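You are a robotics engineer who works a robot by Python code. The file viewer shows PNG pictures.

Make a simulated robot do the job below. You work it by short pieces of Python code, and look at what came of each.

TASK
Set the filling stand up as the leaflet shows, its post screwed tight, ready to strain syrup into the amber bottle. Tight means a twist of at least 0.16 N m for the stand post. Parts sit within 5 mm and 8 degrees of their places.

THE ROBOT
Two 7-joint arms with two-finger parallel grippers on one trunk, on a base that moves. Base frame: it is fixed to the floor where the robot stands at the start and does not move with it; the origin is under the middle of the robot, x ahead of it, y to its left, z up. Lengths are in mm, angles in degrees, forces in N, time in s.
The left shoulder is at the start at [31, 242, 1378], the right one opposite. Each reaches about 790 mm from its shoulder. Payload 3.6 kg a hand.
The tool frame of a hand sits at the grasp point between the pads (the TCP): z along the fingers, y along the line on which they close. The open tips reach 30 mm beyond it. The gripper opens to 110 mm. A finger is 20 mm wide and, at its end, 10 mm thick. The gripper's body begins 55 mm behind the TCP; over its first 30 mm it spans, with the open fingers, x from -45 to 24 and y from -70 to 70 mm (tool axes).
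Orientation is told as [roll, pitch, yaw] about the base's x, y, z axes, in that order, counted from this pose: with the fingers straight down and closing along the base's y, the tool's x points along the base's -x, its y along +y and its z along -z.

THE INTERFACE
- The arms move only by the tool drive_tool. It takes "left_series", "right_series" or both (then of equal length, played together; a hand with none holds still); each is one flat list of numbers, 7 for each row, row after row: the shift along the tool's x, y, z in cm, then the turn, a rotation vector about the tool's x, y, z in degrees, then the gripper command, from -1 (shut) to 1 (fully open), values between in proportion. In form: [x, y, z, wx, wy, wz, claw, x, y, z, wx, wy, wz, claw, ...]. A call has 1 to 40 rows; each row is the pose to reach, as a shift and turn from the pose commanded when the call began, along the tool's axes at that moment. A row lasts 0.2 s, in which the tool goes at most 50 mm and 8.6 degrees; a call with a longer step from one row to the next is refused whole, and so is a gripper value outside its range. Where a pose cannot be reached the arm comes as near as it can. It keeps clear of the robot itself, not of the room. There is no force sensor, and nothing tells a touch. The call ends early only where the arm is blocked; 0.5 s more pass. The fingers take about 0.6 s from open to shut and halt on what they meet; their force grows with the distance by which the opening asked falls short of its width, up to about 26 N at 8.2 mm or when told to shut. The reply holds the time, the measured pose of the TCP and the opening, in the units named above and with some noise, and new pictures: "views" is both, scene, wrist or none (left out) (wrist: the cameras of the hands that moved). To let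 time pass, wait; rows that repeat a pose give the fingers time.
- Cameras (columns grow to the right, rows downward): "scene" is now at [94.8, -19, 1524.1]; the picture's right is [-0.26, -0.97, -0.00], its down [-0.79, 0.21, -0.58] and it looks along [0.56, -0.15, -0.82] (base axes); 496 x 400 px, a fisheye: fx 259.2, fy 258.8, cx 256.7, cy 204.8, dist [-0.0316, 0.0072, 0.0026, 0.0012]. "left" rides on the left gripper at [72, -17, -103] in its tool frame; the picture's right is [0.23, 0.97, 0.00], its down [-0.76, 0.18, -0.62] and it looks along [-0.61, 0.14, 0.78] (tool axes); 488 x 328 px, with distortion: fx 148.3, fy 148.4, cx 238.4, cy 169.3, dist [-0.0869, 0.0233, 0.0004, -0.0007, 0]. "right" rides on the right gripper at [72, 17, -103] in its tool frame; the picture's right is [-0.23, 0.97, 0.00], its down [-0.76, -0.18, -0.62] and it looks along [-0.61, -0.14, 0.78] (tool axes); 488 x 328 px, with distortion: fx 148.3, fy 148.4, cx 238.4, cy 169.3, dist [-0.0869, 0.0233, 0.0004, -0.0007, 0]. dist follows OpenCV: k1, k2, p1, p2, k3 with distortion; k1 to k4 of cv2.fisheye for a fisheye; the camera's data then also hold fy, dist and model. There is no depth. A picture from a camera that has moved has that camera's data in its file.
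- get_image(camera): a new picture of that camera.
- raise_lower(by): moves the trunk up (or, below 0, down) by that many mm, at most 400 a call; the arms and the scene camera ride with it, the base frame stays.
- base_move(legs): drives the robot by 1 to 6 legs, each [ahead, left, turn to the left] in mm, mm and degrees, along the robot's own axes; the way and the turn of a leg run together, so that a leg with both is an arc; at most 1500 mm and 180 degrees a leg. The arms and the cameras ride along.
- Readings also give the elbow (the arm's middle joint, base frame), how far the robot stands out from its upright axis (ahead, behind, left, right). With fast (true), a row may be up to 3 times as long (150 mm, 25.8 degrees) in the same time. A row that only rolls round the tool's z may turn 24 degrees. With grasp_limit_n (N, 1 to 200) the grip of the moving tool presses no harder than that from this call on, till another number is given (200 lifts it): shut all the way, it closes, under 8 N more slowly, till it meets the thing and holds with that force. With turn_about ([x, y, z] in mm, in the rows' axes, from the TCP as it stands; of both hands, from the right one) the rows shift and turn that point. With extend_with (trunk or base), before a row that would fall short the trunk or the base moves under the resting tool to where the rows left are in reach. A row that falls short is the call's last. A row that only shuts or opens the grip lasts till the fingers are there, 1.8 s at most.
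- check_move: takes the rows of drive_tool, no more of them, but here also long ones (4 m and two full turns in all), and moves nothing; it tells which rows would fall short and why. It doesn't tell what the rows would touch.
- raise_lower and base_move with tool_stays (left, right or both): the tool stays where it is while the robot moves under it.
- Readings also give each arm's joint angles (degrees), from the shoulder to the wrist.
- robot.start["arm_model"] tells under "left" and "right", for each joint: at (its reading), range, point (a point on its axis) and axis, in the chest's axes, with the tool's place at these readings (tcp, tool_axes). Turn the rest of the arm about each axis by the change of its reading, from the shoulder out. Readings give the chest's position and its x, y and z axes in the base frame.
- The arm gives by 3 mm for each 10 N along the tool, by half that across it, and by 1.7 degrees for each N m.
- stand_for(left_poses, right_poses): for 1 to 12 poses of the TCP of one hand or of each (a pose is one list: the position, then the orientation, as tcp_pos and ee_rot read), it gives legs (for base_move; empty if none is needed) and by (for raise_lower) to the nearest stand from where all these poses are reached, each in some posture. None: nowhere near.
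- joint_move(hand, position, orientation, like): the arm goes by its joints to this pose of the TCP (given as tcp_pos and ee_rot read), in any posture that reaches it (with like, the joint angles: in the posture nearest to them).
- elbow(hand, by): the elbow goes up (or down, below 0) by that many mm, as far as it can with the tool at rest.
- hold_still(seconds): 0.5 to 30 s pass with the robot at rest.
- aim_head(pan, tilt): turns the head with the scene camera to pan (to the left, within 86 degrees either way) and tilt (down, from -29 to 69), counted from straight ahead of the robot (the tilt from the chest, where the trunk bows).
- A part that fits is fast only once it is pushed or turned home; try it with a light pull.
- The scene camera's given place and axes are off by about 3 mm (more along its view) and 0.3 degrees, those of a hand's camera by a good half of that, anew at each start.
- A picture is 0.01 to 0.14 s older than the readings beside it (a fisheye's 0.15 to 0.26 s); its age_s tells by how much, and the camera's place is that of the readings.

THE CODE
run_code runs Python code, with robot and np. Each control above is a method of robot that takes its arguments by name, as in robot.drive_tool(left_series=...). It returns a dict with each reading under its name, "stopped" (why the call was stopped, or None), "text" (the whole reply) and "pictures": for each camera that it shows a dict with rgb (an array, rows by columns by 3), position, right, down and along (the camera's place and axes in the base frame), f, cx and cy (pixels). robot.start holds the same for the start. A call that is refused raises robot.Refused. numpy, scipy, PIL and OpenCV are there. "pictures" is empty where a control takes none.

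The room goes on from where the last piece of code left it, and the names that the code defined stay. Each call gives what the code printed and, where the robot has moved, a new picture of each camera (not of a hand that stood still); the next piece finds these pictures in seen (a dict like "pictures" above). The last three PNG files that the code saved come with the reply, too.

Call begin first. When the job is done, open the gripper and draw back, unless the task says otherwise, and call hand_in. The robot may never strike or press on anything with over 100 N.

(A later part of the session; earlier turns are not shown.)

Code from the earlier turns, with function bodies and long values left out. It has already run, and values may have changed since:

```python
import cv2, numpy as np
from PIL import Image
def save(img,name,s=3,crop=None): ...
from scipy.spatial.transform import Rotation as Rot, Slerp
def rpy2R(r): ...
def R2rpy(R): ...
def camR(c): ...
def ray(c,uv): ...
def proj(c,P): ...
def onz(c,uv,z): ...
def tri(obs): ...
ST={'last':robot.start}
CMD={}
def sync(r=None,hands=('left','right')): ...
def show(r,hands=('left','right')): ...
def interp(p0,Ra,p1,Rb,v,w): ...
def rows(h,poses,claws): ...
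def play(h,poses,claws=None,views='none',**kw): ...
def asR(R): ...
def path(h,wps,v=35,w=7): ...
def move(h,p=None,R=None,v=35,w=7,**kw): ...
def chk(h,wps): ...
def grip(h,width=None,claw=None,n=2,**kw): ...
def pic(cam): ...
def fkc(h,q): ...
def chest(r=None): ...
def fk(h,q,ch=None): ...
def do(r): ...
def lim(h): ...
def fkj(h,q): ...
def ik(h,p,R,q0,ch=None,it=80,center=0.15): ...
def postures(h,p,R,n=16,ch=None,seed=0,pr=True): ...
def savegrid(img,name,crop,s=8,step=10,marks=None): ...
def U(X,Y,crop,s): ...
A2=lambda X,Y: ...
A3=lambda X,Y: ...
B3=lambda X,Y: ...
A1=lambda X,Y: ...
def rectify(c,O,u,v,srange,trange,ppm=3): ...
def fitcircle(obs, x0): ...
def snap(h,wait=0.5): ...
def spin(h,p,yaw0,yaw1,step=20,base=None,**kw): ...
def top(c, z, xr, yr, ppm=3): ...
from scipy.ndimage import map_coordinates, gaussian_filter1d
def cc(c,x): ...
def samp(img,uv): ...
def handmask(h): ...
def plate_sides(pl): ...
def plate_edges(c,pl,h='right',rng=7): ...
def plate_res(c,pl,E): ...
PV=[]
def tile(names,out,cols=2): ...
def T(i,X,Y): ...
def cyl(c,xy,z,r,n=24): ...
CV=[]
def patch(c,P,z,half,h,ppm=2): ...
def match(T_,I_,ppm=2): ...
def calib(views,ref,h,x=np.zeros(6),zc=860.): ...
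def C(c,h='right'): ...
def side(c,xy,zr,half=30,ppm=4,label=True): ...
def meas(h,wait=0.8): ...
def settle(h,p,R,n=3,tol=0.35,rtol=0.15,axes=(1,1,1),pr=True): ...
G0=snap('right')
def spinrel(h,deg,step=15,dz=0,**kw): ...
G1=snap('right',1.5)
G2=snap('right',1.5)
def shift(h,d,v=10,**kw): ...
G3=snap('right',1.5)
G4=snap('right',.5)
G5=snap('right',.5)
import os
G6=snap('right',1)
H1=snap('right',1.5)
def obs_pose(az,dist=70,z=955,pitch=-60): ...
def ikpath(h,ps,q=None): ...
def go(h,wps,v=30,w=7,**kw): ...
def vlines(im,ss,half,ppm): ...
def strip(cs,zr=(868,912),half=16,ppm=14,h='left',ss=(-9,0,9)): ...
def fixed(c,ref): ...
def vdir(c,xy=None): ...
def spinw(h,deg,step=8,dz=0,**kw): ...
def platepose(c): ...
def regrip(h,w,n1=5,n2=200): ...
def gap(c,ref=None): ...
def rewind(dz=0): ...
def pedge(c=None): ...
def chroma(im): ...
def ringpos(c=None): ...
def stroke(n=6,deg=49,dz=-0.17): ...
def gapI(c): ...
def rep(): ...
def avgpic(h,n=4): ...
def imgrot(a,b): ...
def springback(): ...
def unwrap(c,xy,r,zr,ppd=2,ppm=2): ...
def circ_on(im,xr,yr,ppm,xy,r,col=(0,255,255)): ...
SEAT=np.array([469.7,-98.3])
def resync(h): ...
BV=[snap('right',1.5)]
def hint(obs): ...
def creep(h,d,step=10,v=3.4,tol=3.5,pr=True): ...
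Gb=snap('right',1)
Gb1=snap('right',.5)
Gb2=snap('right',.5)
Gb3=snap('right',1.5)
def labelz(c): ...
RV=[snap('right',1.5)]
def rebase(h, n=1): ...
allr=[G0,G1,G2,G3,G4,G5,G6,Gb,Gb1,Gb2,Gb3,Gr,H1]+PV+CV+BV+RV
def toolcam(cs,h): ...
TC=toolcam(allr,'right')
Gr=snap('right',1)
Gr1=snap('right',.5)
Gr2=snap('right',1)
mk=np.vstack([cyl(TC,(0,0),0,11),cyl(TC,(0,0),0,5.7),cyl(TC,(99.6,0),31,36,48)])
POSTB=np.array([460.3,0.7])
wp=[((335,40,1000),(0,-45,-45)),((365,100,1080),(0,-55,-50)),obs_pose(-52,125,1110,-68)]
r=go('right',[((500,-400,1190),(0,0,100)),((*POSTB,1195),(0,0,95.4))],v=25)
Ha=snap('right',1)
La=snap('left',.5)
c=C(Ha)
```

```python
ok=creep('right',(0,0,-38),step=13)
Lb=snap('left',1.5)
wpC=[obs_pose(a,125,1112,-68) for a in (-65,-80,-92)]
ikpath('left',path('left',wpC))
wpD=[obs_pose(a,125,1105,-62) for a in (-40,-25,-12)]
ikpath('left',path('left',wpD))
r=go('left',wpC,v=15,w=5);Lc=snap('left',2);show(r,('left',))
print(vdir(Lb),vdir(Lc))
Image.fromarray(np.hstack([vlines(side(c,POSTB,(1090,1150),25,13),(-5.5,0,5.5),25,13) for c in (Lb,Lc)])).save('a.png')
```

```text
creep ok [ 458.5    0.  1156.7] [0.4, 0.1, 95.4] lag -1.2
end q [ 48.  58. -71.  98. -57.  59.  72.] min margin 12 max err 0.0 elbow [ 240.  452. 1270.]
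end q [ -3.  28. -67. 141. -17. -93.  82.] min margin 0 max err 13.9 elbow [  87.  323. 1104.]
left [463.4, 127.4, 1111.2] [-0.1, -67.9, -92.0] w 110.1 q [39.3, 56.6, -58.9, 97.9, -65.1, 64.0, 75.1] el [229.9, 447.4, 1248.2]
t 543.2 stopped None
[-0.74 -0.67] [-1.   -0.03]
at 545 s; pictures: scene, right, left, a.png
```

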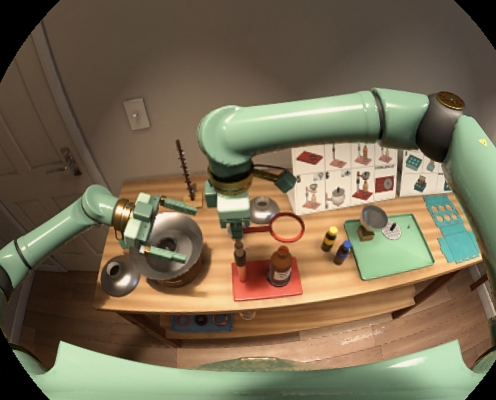

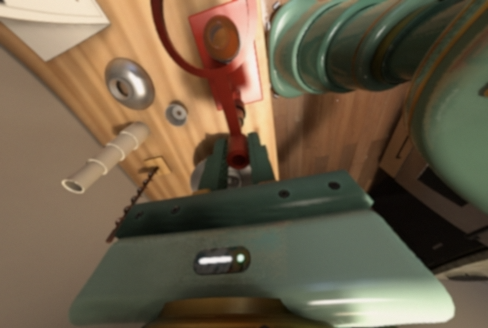

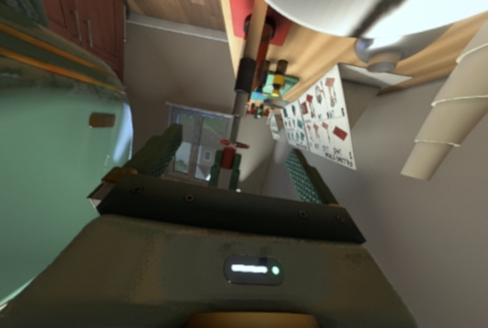

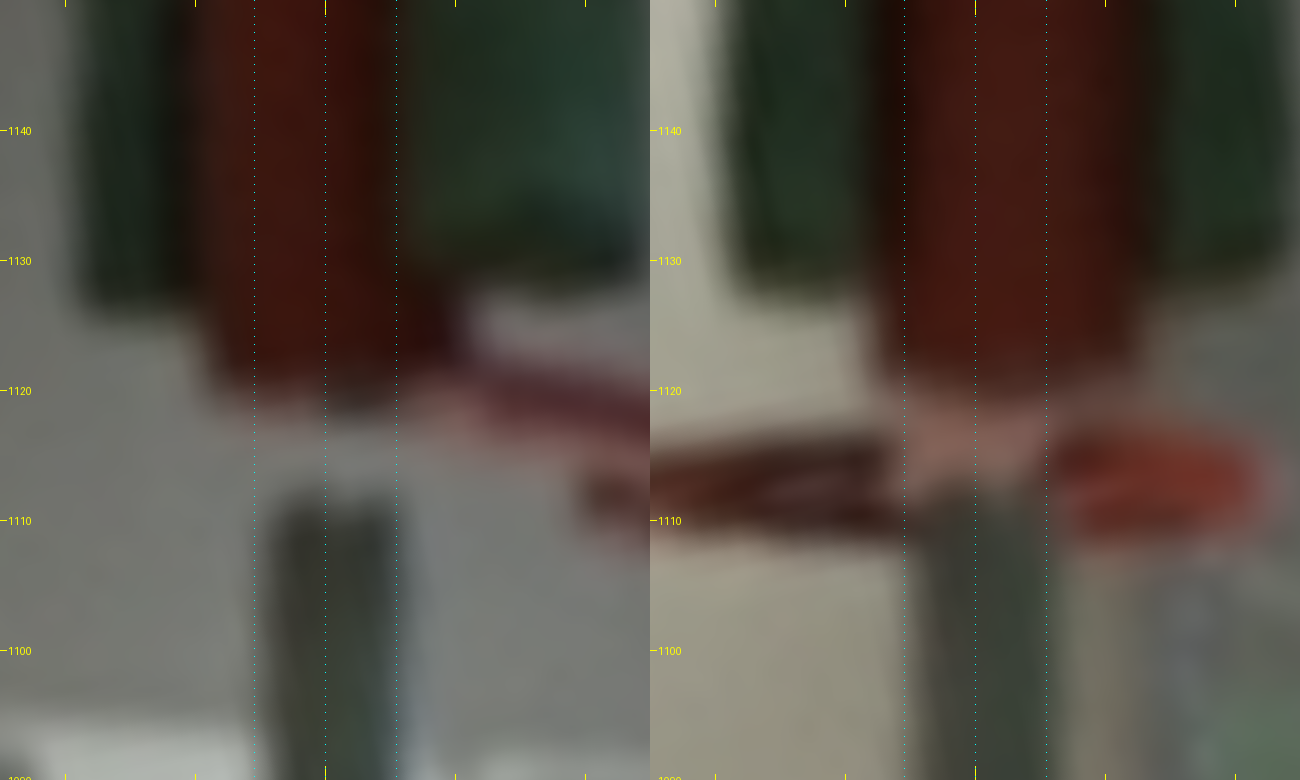

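```python
r=shift('right',(1.7,-0.9,-3),v=1.5)
V=[snap('left',1.5)];print(CMD['right'][0],ST['last']['right_tcp_pos'],ST['last']['right_ee_rot'])
for i in range(3):
    r=shift('right',(0,0,-3),v=1);V.append(snap('left',.8));print(CMD['right'][0],ST['last']['right_tcp_pos'],ST['last']['right_ee_rot'])
Image.fromarray(np.hstack([vlines(side(fixed(c,Lc),POSTB,(1090,1150),20,9),(-5.5,0,5.5),20,9) for c in V])).save('a.png')
```

```text
[ 462.    -0.2 1154. ] [460.2, -1.8, 1155.0] [0.4, 0.1, 95.4]
[ 462.    -0.2 1151. ] [460.3, -1.8, 1150.1] [0.4, 0.1, 95.4]
[ 462.    -0.2 1148. ] [462.2, -1.0, 1147.8] [0.4, 0.1, 95.4]
[ 462.    -0.2 1145. ] [461.5, -1.5, 1144.5] [0.4, 0.1, 95.4]
at 553 s; pictures: scene, right, a.png
```

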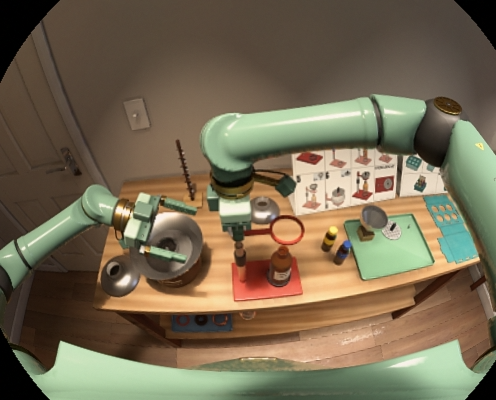

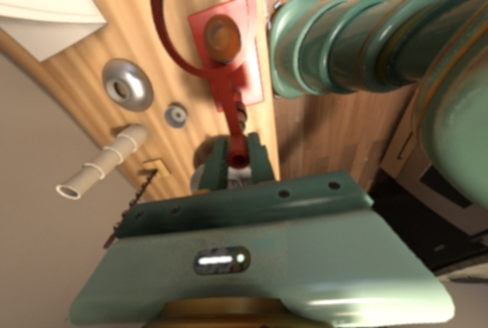

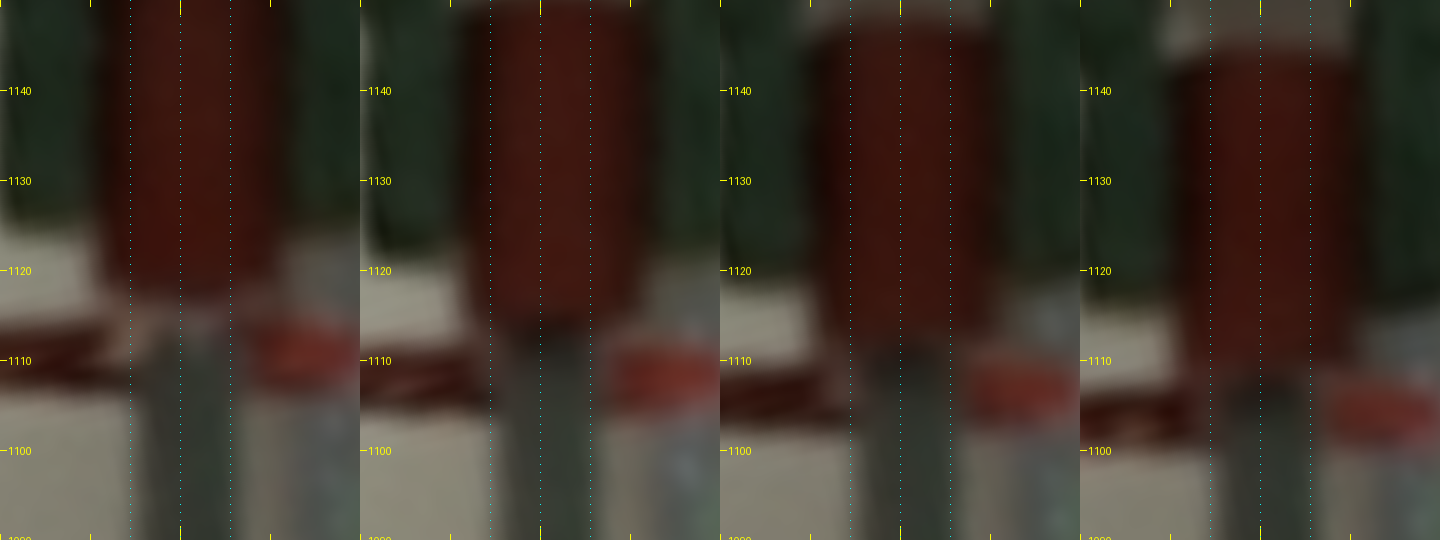

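```python
r=shift('right',(0,0.8,0))
for i in range(13):
    r=shift('right',(0,0,-3.6 if i<10 else -2.5),v=1.8);pm,_=meas('right',.5);lag=pm[2]-CMD['right'][0][2]
    print(round(CMD['right'][0][2],1),pm,ST['last']['right_ee_rot'],round(lag,1))
    if lag>2.5: break
Ld=snap('left',.5);Hb=snap('right',.5)
Image.fromarray(vlines(side(fixed(Ld,Lc),POSTB,(1030,1130),30,8),(-5.5,0,5.5),30,8)).save('a.png')
```

```text
1141.4 [ 462.4   -0.9 1140.5] [0.4, 0.1, 95.4] -0.9
1137.8 [ 462.1   -0.  1138.4] [0.3, 0.1, 95.4] 0.6
1134.2 [ 460.2   -0.  1135.5] [0.3, 0.1, 95.4] 1.3
1130.6 [ 460.6    0.3 1131.6] [0.4, 0.1, 95.4] 1.0
1127.0 [ 460.5   -0.8 1128.3] [0.4, 0.1, 95.4] 1.3
1123.4 [ 460.3   -0.4 1123.3] [0.3, 0.1, 95.4] -0.1
1119.8 [ 459.9   -0.1 1119.5] [0.4, 0.1, 95.4] -0.3
1116.2 [ 461.6    0.1 1116.5] [0.4, 0.1, 95.4] 0.3
1112.6 [ 462.1   -0.2 1112.3] [0.4, 0.1, 95.4] -0.3
1109.0 [ 460.9   -0.5 1110.4] [0.3, 0.1, 95.4] 1.4
1106.5 [ 460.9    0.6 1106.4] [0.4, 0.1, 95.4] -0.1
1104.0 [ 460.8   -0.7 1104.7] [0.4, 0.1, 95.4] 0.7
1101.5 [ 460.7   -0.7 1104.4] [0.2, 0.1, 95.4] 2.9
at 570 s; pictures: scene, right, a.png
```

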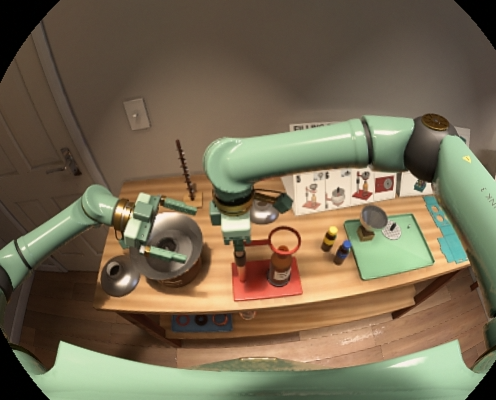

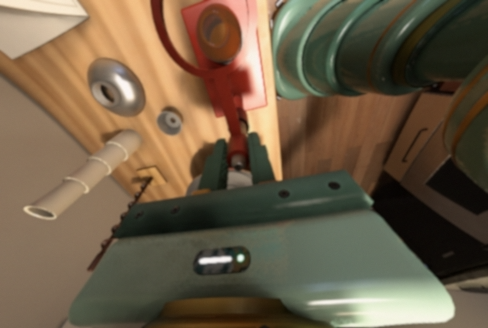

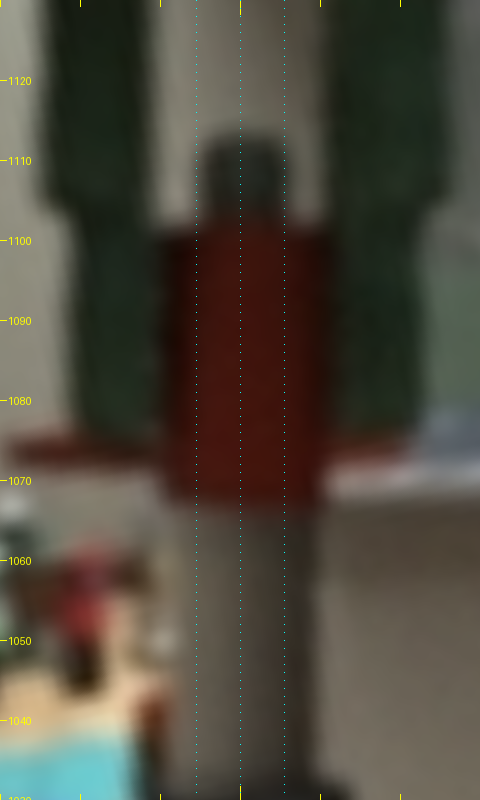

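```python
r=shift('right',(0,0,2.2),v=1.1)
Hb=snap('right',1);Ld=snap('left',.5)
xr=(420,520);yr=(-150,-50)
ims=[]
for z,rr in ((1073,(30,36.5)),(1028,(12.5,)),(984,(26.5,)),(887,(32.5,))):
    im=top(C(Hb),z,xr,yr,4)
    for q in rr: circ_on(im,xr,yr,4,SEAT,q)
    ims.append(im)
Image.fromarray(np.hstack(ims)).save('a.png')
Image.fromarray(vlines(side(Ld,SEAT,(960,1100),50,6),(-36.5,-26.5,0,26.5,36.5),50,6)).save('b.png')
```

```text
at 572 s; pictures: scene, a.png, b.png
```

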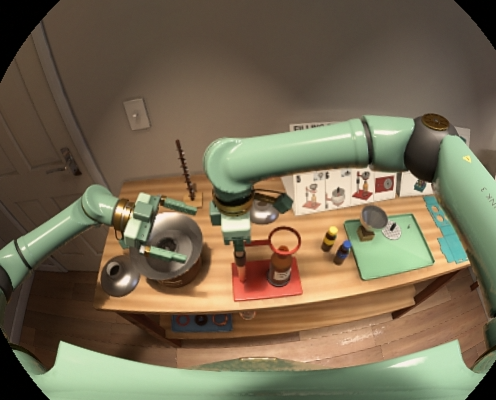

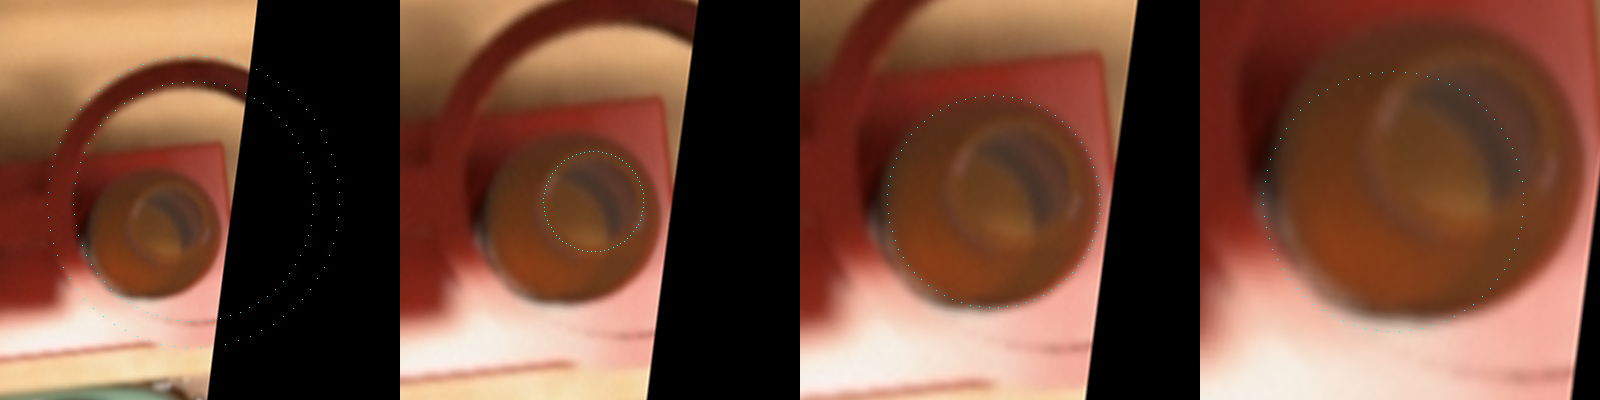

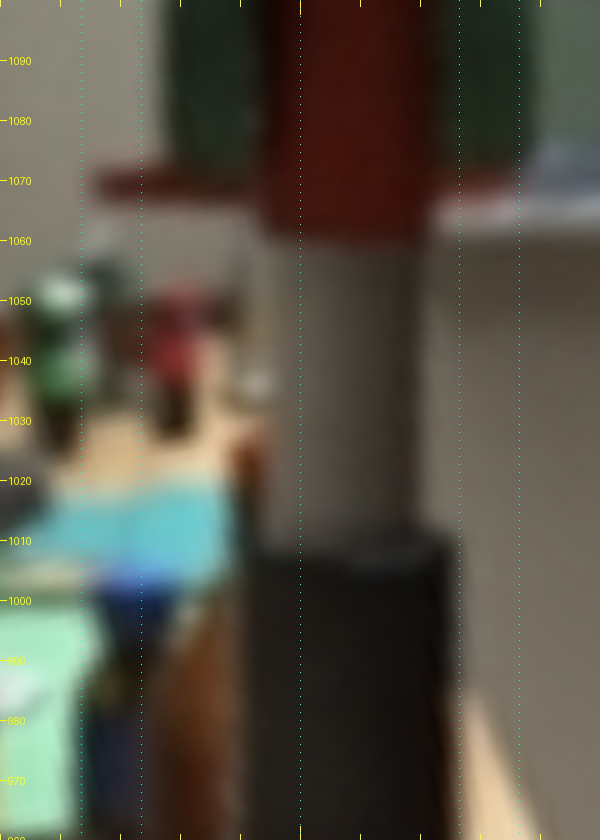

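```python
grip('right',50,n=4);robot.hold_still(seconds=.5)
r=shift('right',(0,0,70),v=8)
grip('right',110,n=2)
r=go('right',[((*SEAT,1190),(0,0,95))],v=20)
RC=snap('right',1.5)
FUN=np.array([606.,-393.])
r=go('right',[((540,-300,1150),(0,0,95)),((*FUN,1060),(0,0,95))],v=25);rebase('right');show(r,('right',))
FV=[snap('right',1)]
for d in (-90,180,-90):
    r=spinrel('right',d)
    if len(FV)<3: FV.append(snap('right',1.5));show(r,('right',))
xr=(541,671);yr=(-458,-328)
ims=[circ_on(top(C(c),970,xr,yr,4),xr,yr,4,FUN,49) for c in FV]
Image.fromarray(np.hstack(ims)).save('a.png')
Image.fromarray(np.hstack([side(C(c),FUN,(855,1000),62,4) for c in (Gr,Gr1,CV[5])])).save('b.png')
xr=(420,520);yr=(-150,-50);ims=[]
for z,rr in ((1073,(30,36.5)),(1028,(12.5,))):
    im=top(C(RC),z,xr,yr,4)
    for q in rr: circ_on(im,xr,yr,4,SEAT,q)
    ims.append(im)
Image.fromarray(np.hstack(ims)).save('c.png')
```

```text
right [605.4, -392.8, 1062.3] [0.3, 0.1, 95.4] w 109.7 q [79.1, 43.1, -96.1, 65.4, 113.1, -87.1, -46.8] el [340.4, -471.3, 1337.6]
t 583.7 stopped None
right [604.8, -393.4, 1060.3] [0.1, 0.1, 5.2] w 109.7 q [85.1, 42.1, -107.9, 65.1, 118.2, -80.4, 40.6] el [346.4, -470.3, 1356.8]
t 587.2 stopped None
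right [607.3, -392.3, 1060.4] [0.2, 0.0, -174.5] w 109.7 q [74.2, 42.9, -87.3, 65.0, 109.2, -91.3, -135.6] el [339.0, -473.5, 1322.9]
t 591.5 stopped None
at 595 s; pictures: scene, right, a.png, b.png, c.png
```

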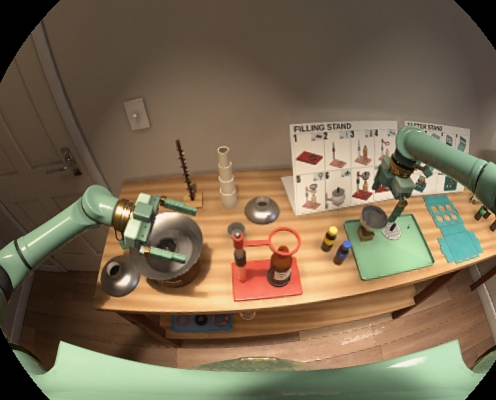

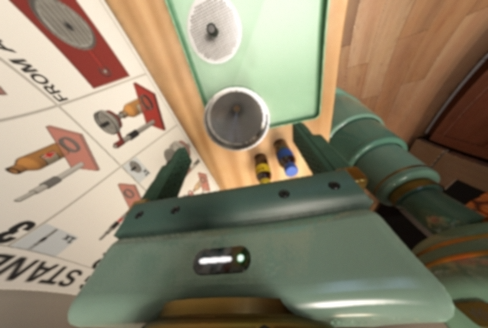

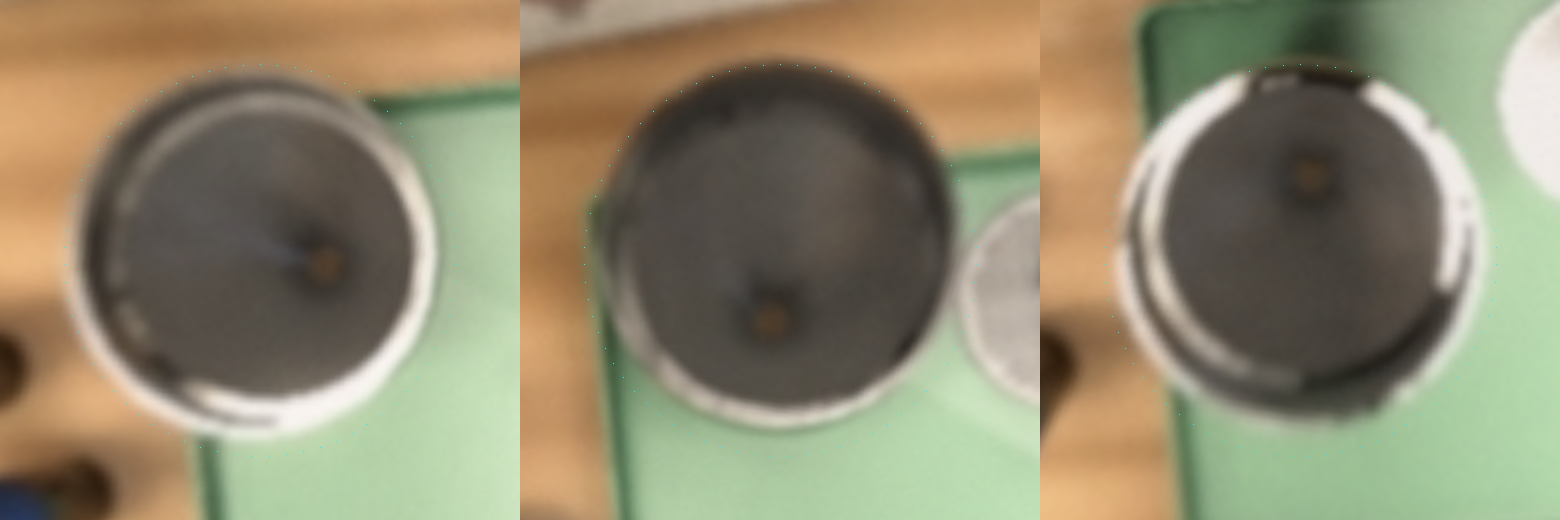

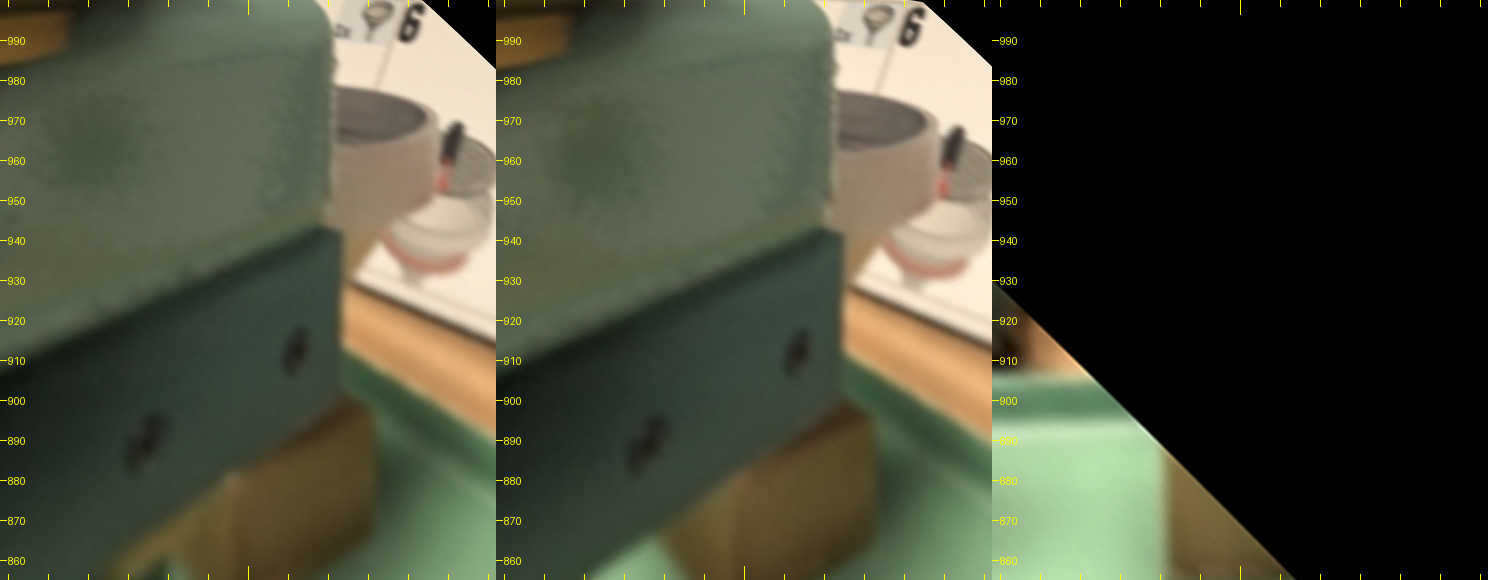

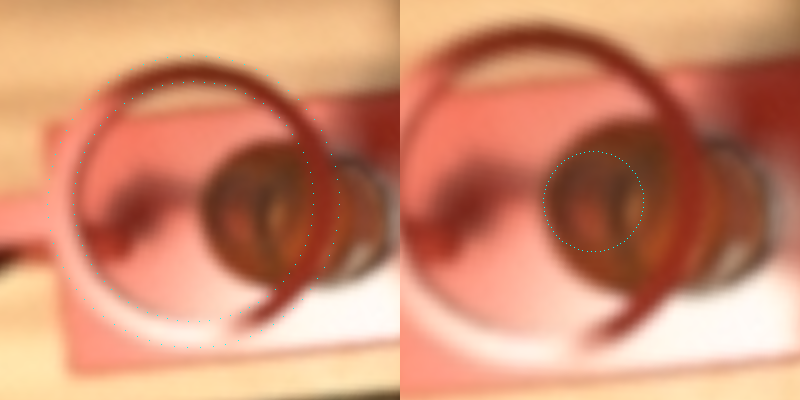

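```python
xr=(541,671);yr=(-458,-328)
def tv(c,X,Y,z=970): return proj(C(c),np.array([xr[1]-Y/4,yr[1]-X/4,z]))
ob=[(C(FV[0]),[tv(FV[0],*p) for p in [(66,252),(252,70),(438,252),(252,439),(383,385),(120,385)]]),
    (C(FV[1]),[tv(FV[1],X-520,Y) for X,Y in [(780,60),(960,245),(780,432),(910,115),(650,115),(650,378)]]),
    (C(FV[2]),[tv(FV[2],X-1040,Y) for X,Y in [(1116,247),(1302,62),(1488,247),(1302,432),(1170,115),(1434,115)]])]
f,e=fitcircle(ob,[609,-393,971,46]);print(f,e)
print(tri([(C(FV[0]),tv(FV[0],326,266)),(C(FV[1]),tv(FV[1],253,320)),(C(FV[2]),tv(FV[2],272,175))]))
FUN=f[:2]
rebase('right')
r=go('right',[((*FUN,1020),(0,0,95))],v=10);resync('right');show(r,('right',))
Gf=snap('right',1);c=C(Gf)
savegrid(c['rgb'],'a.png',(160,60,320,190),7,marks=np.vstack([cyl(c,FUN,f[2],46,48)]))
```

```text
[ 608.73 -392.47  971.22   46.22] 1.7717493691825084
(array([ 608.94, -393.16,  908.03]), [1.06, 0.4, 0.8])
cmd-meas [-1.67 -0.17  0.  ] [ 0.02 -0.2  -0.2 ]
right [610.3, -392.3, 1020.4] [0.2, -0.1, 95.2] w 109.7 q [74.6, 39.5, -96.0, 58.4, 110.9, -81.8, -51.7] el [347.2, -459.1, 1317.1]
t 596.5 stopped None
at 598 s; pictures: scene, right, a.png
```

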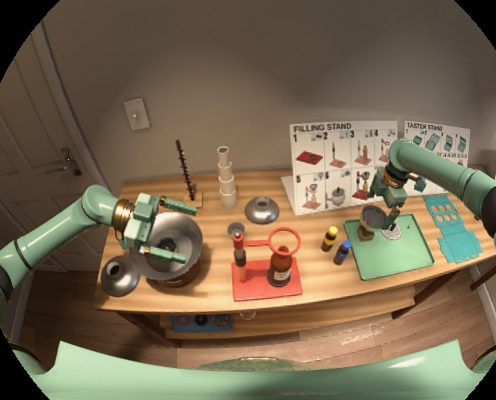

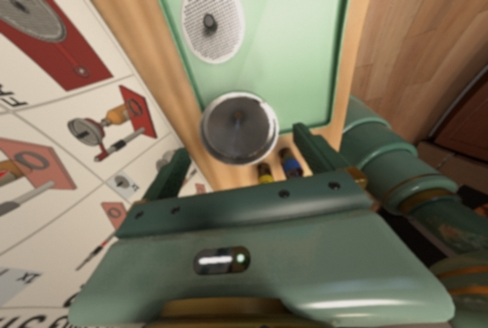

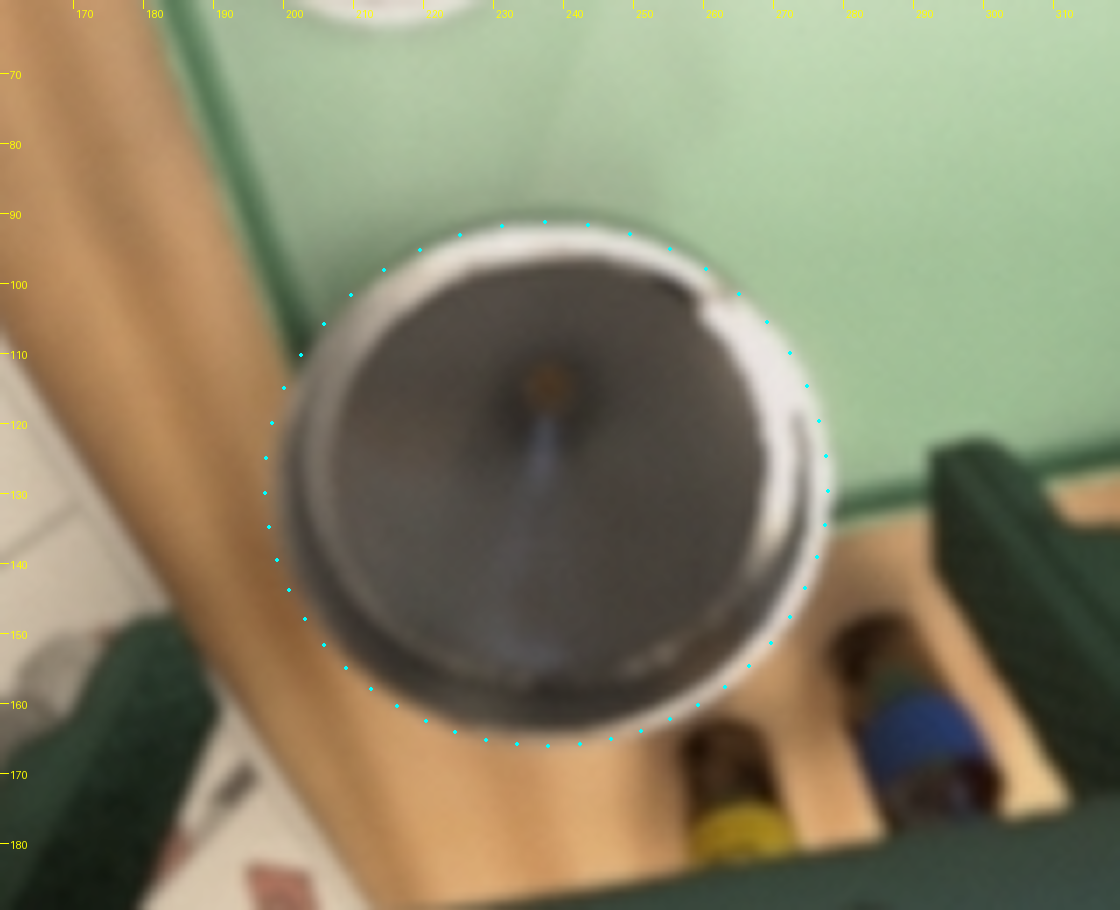

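```python
r=shift('right',(-1.0,-0.7,0))
ok=creep('right',(0,0,-46),step=8,v=2.7,tol=3)
Gf=snap('right',1);print(Gf['tcp'],Gf['rot'])
savegrid(Gf['rgb'],'a.png',(160,80,320,200),7,marks=np.vstack([cyl(TC,(0,0),Gf['tcp'][2]-971,46,48),cyl(TC,(0,0),Gf['tcp'][2]-908,4,12)]))
```

```text
creep ok [ 609.1 -393.6  975.2] [0.1, 0.0, 95.2] lag -0.0
[ 609.1 -393.7  975.3] [ 0.2  0.  95.2]
at 605 s; pictures: scene, right, a.png
```

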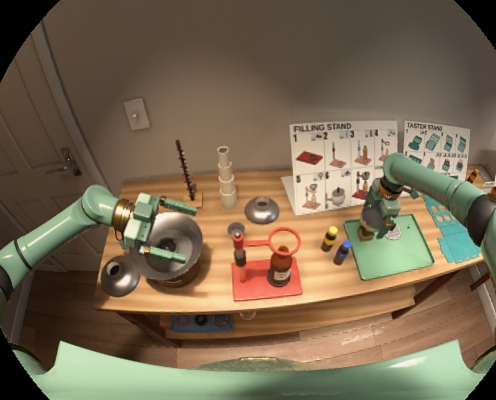

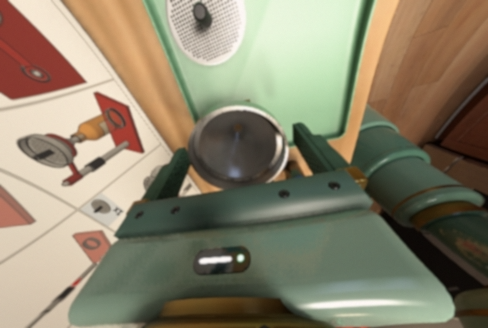

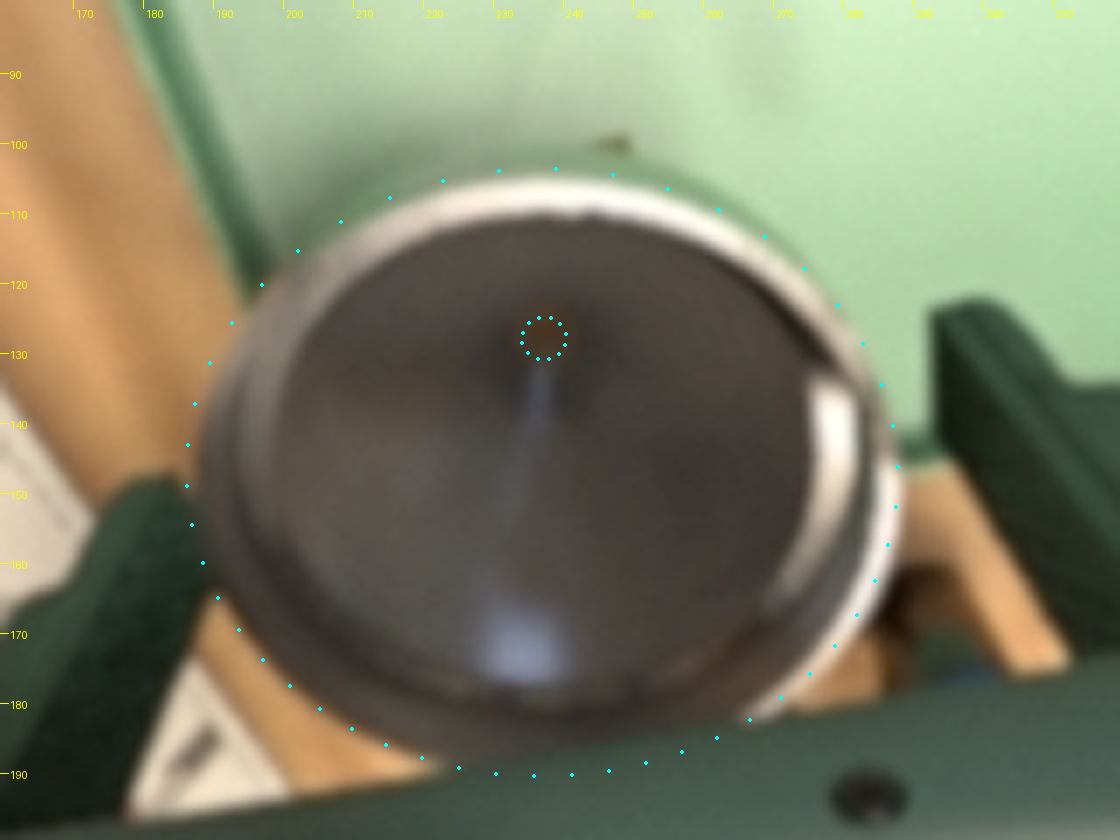

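```python
r=shift('right',(-0.6,0.3,0))
r=regrip('right',101,5,15);show(r,('right',))
Gf1=snap('right',.5)
r=shift('right',(0,0,45),v=4)
r=shift('right',(0,0,60),v=15)
Gf2=snap('right',1);show(ST['last'],('right',))
mk=np.vstack([cyl(TC,(0,0),4,46,48),cyl(TC,(0,0),67,4,12)])
for i,c in enumerate((Gf1,Gf2)): savegrid(c['rgb'],f't{i}.png',(165,70,315,200),5,marks=mk)
tile(['t0.png','t1.png'],'a.png',2)
for i in range(2): os.remove(f't{i}.png')
```

```text
right [607.7, -391.3, 974.0] [-0.1, 0.0, 95.2] w 90.7 q [69.2, 35.5, -94.6, 50.7, 108.1, -76.5, -56.8] el [348.6, -439.3, 1282.8]
t 610.1 stopped None
right [606.8, -392.9, 1080.5] [-0.2, 0.0, 95.2] w 90.7 q [80.5, 44.0, -95.4, 66.9, 113.8, -89.1, -45.2] el [339.3, -480.9, 1343.8]
t 615.7 stopped None
at 616 s; pictures: scene, right, a.png
```

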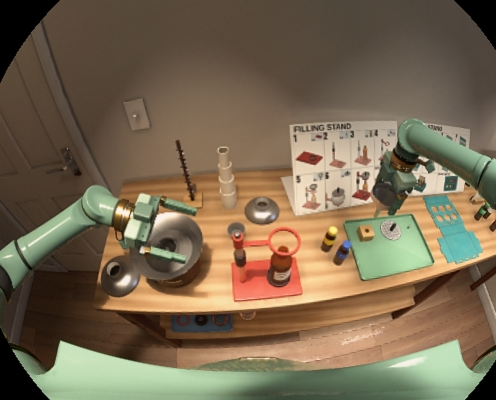

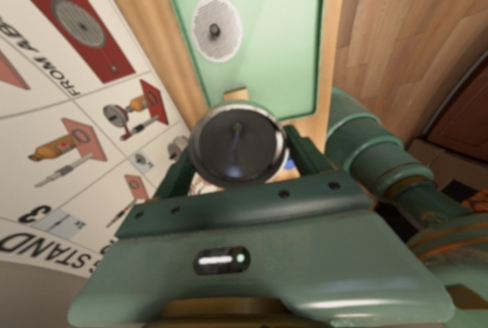

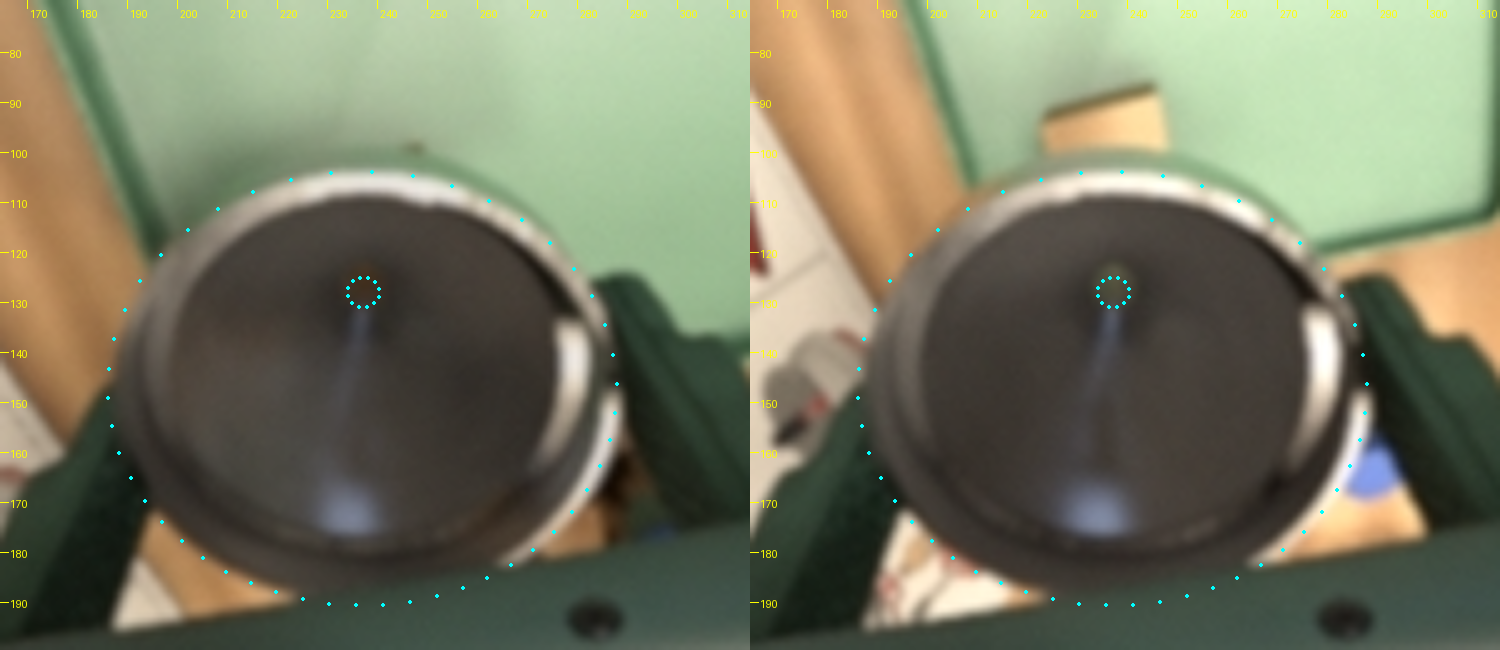

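```python
wp=[obs_pose(-75,130,1110,-68),obs_pose(-55,130,1100,-66),((360,35,1062),(0,-65,-45))]
ikpath('left',path('left',wp))
r=go('left',wp,v=18,w=5);show(r,('left',))
r=go('right',[((580,-370,1215),None),((*SEAT,1215),(0,0,95))],v=20);resync('right');show(r,('right',))
Le=snap('left',1);print(vdir(Le,SEAT))
Image.fromarray(vlines(side(Le,SEAT,(990,1200),60,5),(-12.5,0,12.5),60,5)).save('a.png')
```

```text
end q [ 24.  53. -83. 133. -18. -45.  80.] min margin 9 max err 0.0 elbow [ 181.  434. 1203.]
left [358.7, 34.9, 1062.8] [0.4, -65.0, -45.5] w 110.1 q [-25.5, 22.0, -23.0, 134.0, -164.1, 43.7, 147.0] el [-7.8, 305.6, 1120.8]
t 619.2 stopped None
cmd-meas [0.  0.1 0. ] [-0.02  0.2  -0.2 ]
right [470.4, -96.6, 1215.6] [-0.2, 0.1, 95.2] w 90.7 q [104.0, 22.1, -102.4, 104.8, 128.1, -95.7, 14.4] el [392.2, -372.7, 1453.9]
t 624.2 stopped None
[-0.71 -0.71]
at 626 s; pictures: scene, right, left, a.png
```

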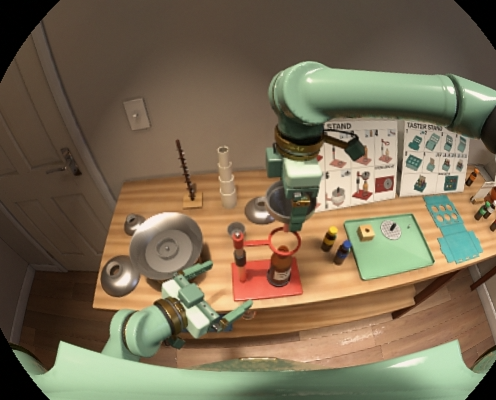

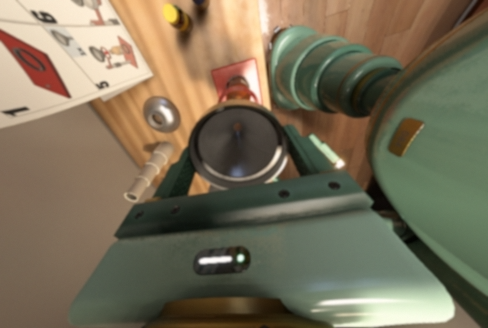

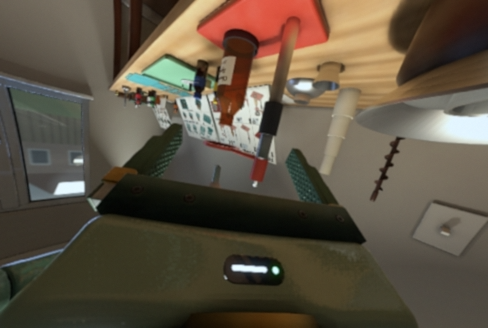

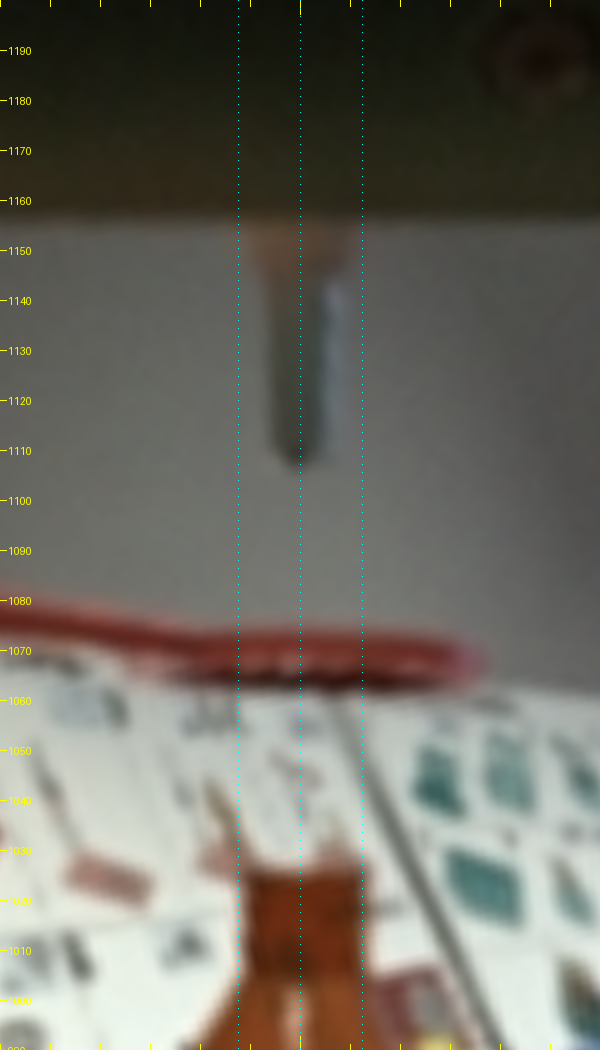

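```python
ok=creep('right',(0,0,-73),step=12,v=4,tol=3)
Lf=snap('left',1);sf=pic('scene');Rf=pic('right')
Image.fromarray(np.hstack([vlines(side(c,SEAT,(990,1130),55,6),(-12.5,0,12.5),55,6) for c in (fixed(Lf,Le),sf)])).save('a.png')
```

```text
creep ok [ 470.   -96.9 1141.6] [-0.1, 0.0, 95.2] lag -0.4
at 634 s; pictures: scene, right, a.png
```

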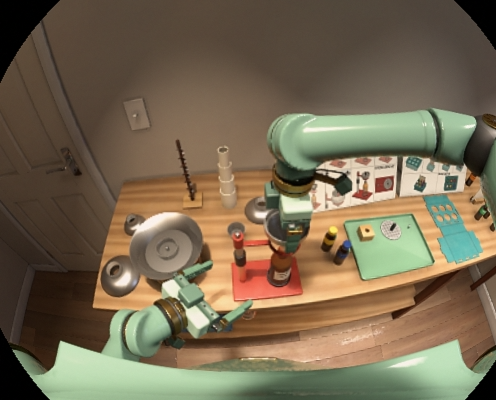

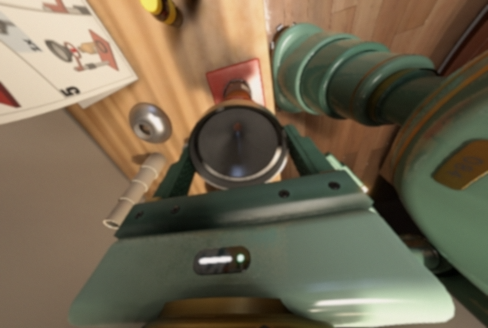

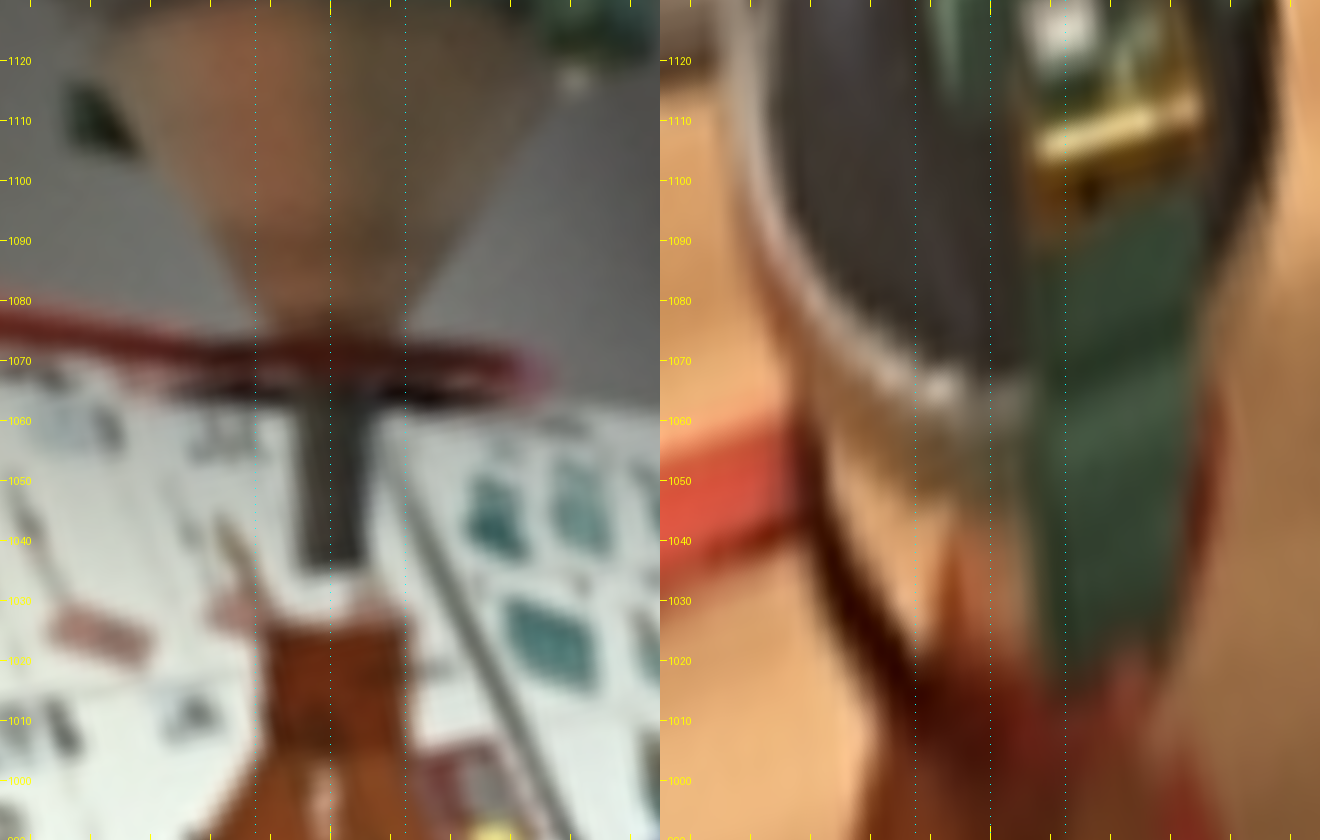

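```python
r=shift('right',(-0.6,-0.6,0))
ok=creep('right',(0,0,-24),step=6,v=2,tol=2.8)
def conew(c,z=1082):
    im=side(fixed(c,Le),SEAT,(z-4,z+4),55,6,label=False).astype(float)
    f=((im[...,0]-im[...,2])/(im[...,0]+im[...,2])).mean(0)
    g=gaussian_filter1d(f,4,order=1);return round((np.argmin(g[400:])+400-np.argmax(g[:280]))/6,1)
V=[]
for i in range(8):
    r=shift('right',(0,0,-2),v=1);c=snap('left',.7);V.append(c);pm=np.array(ST['last']['right_tcp_pos']);lag=pm[2]-CMD['right'][0][2]
    print(round(CMD['right'][0][2],1),pm,ST['last']['right_ee_rot'],round(lag,1),conew(c))
    if i>0 and (lag>2.2 or conew(c)-conew(V[-2])<0.6): break
Image.fromarray(np.hstack([vlines(side(fixed(c,Le),SEAT,(990,1130),55,6),(-12.5,0,12.5),55,6) for c in V[-2:]])).save('a.png')
```

```text
creep ok [ 468.8  -99.  1118.4] [-0.1, 0.0, 95.2] lag -0.3
1116.0 [ 468.3  -99.4 1116.7] [-0.2, 0.0, 95.2] 0.7 62.3
1114.0 [ 468.4  -98.8 1113.3] [-0.2, 0.0, 95.2] -0.7 63.7
1112.0 [ 469.2 -100.1 1110.4] [-0.2, 0.0, 95.2] -1.6 75.5
1110.0 [ 468.   -99.6 1109.7] [-0.2, 0.0, 95.2] -0.3 70.5
at 644 s; pictures: scene, right, a.png
```

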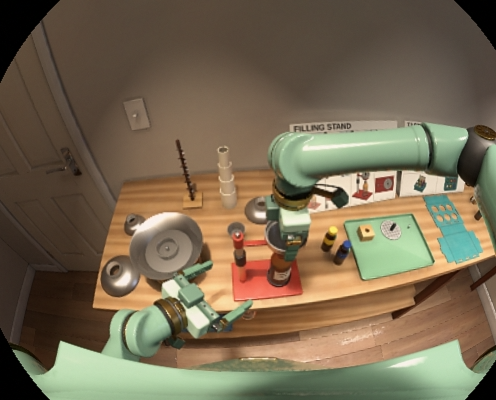

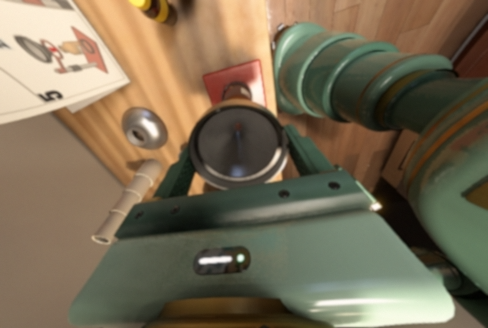

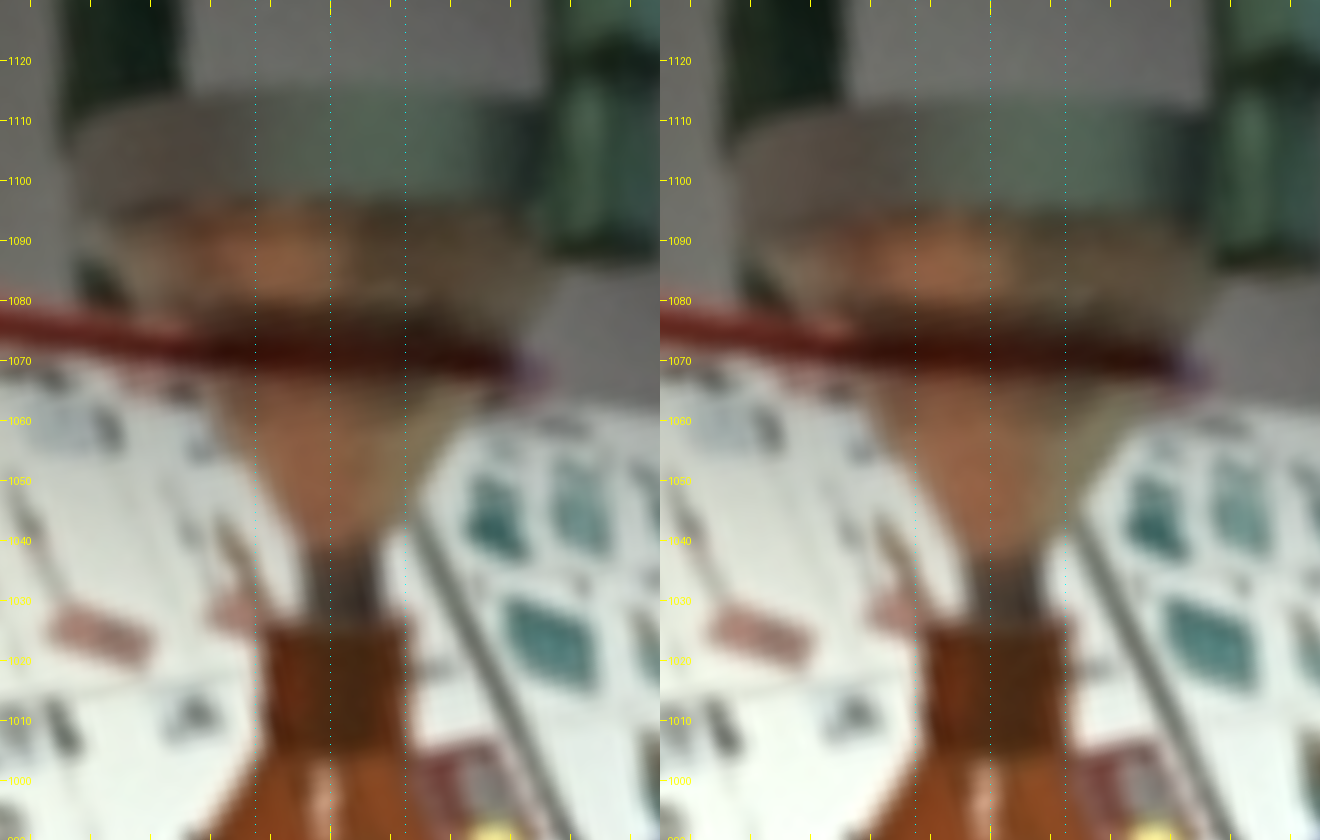

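```python
def collarz(c):
    im=side(fixed(c,Le),SEAT,(1080,1104),55,10,label=False).astype(float)
    f=(im[...,0]-im[...,1])[:,380:560].mean(1)
    return round(1104-np.argmax(gaussian_filter1d(f,6,order=1))/10,1)
print([collarz(c) for c in V[1:]])
r=shift('right',(0.6,0.7,0))
zs=[collarz(snap('left',.8))]
for i in range(6):
    r=shift('right',(0,0,-1.2),v=1.2);c=snap('left',.9);zs.append(collarz(c))
    print(round(CMD['right'][0][2],1),ST['last']['right_tcp_pos'],ST['last']['right_ee_rot'],zs[-1])
    if zs[-2]-zs[-1]<0.5: break
Image.fromarray(vlines(side(fixed(c,Le),SEAT,(990,1130),55,6),(-12.5,0,12.5),55,6)).save('a.png')
```

```text
[np.float64(1099.5), np.float64(1096.2), np.float64(1094.3)]
1108.8 [469.1, -98.5, 1109.3] [-0.2, 0.0, 95.2] 1094.4
at 647 s; pictures: scene, a.png
```

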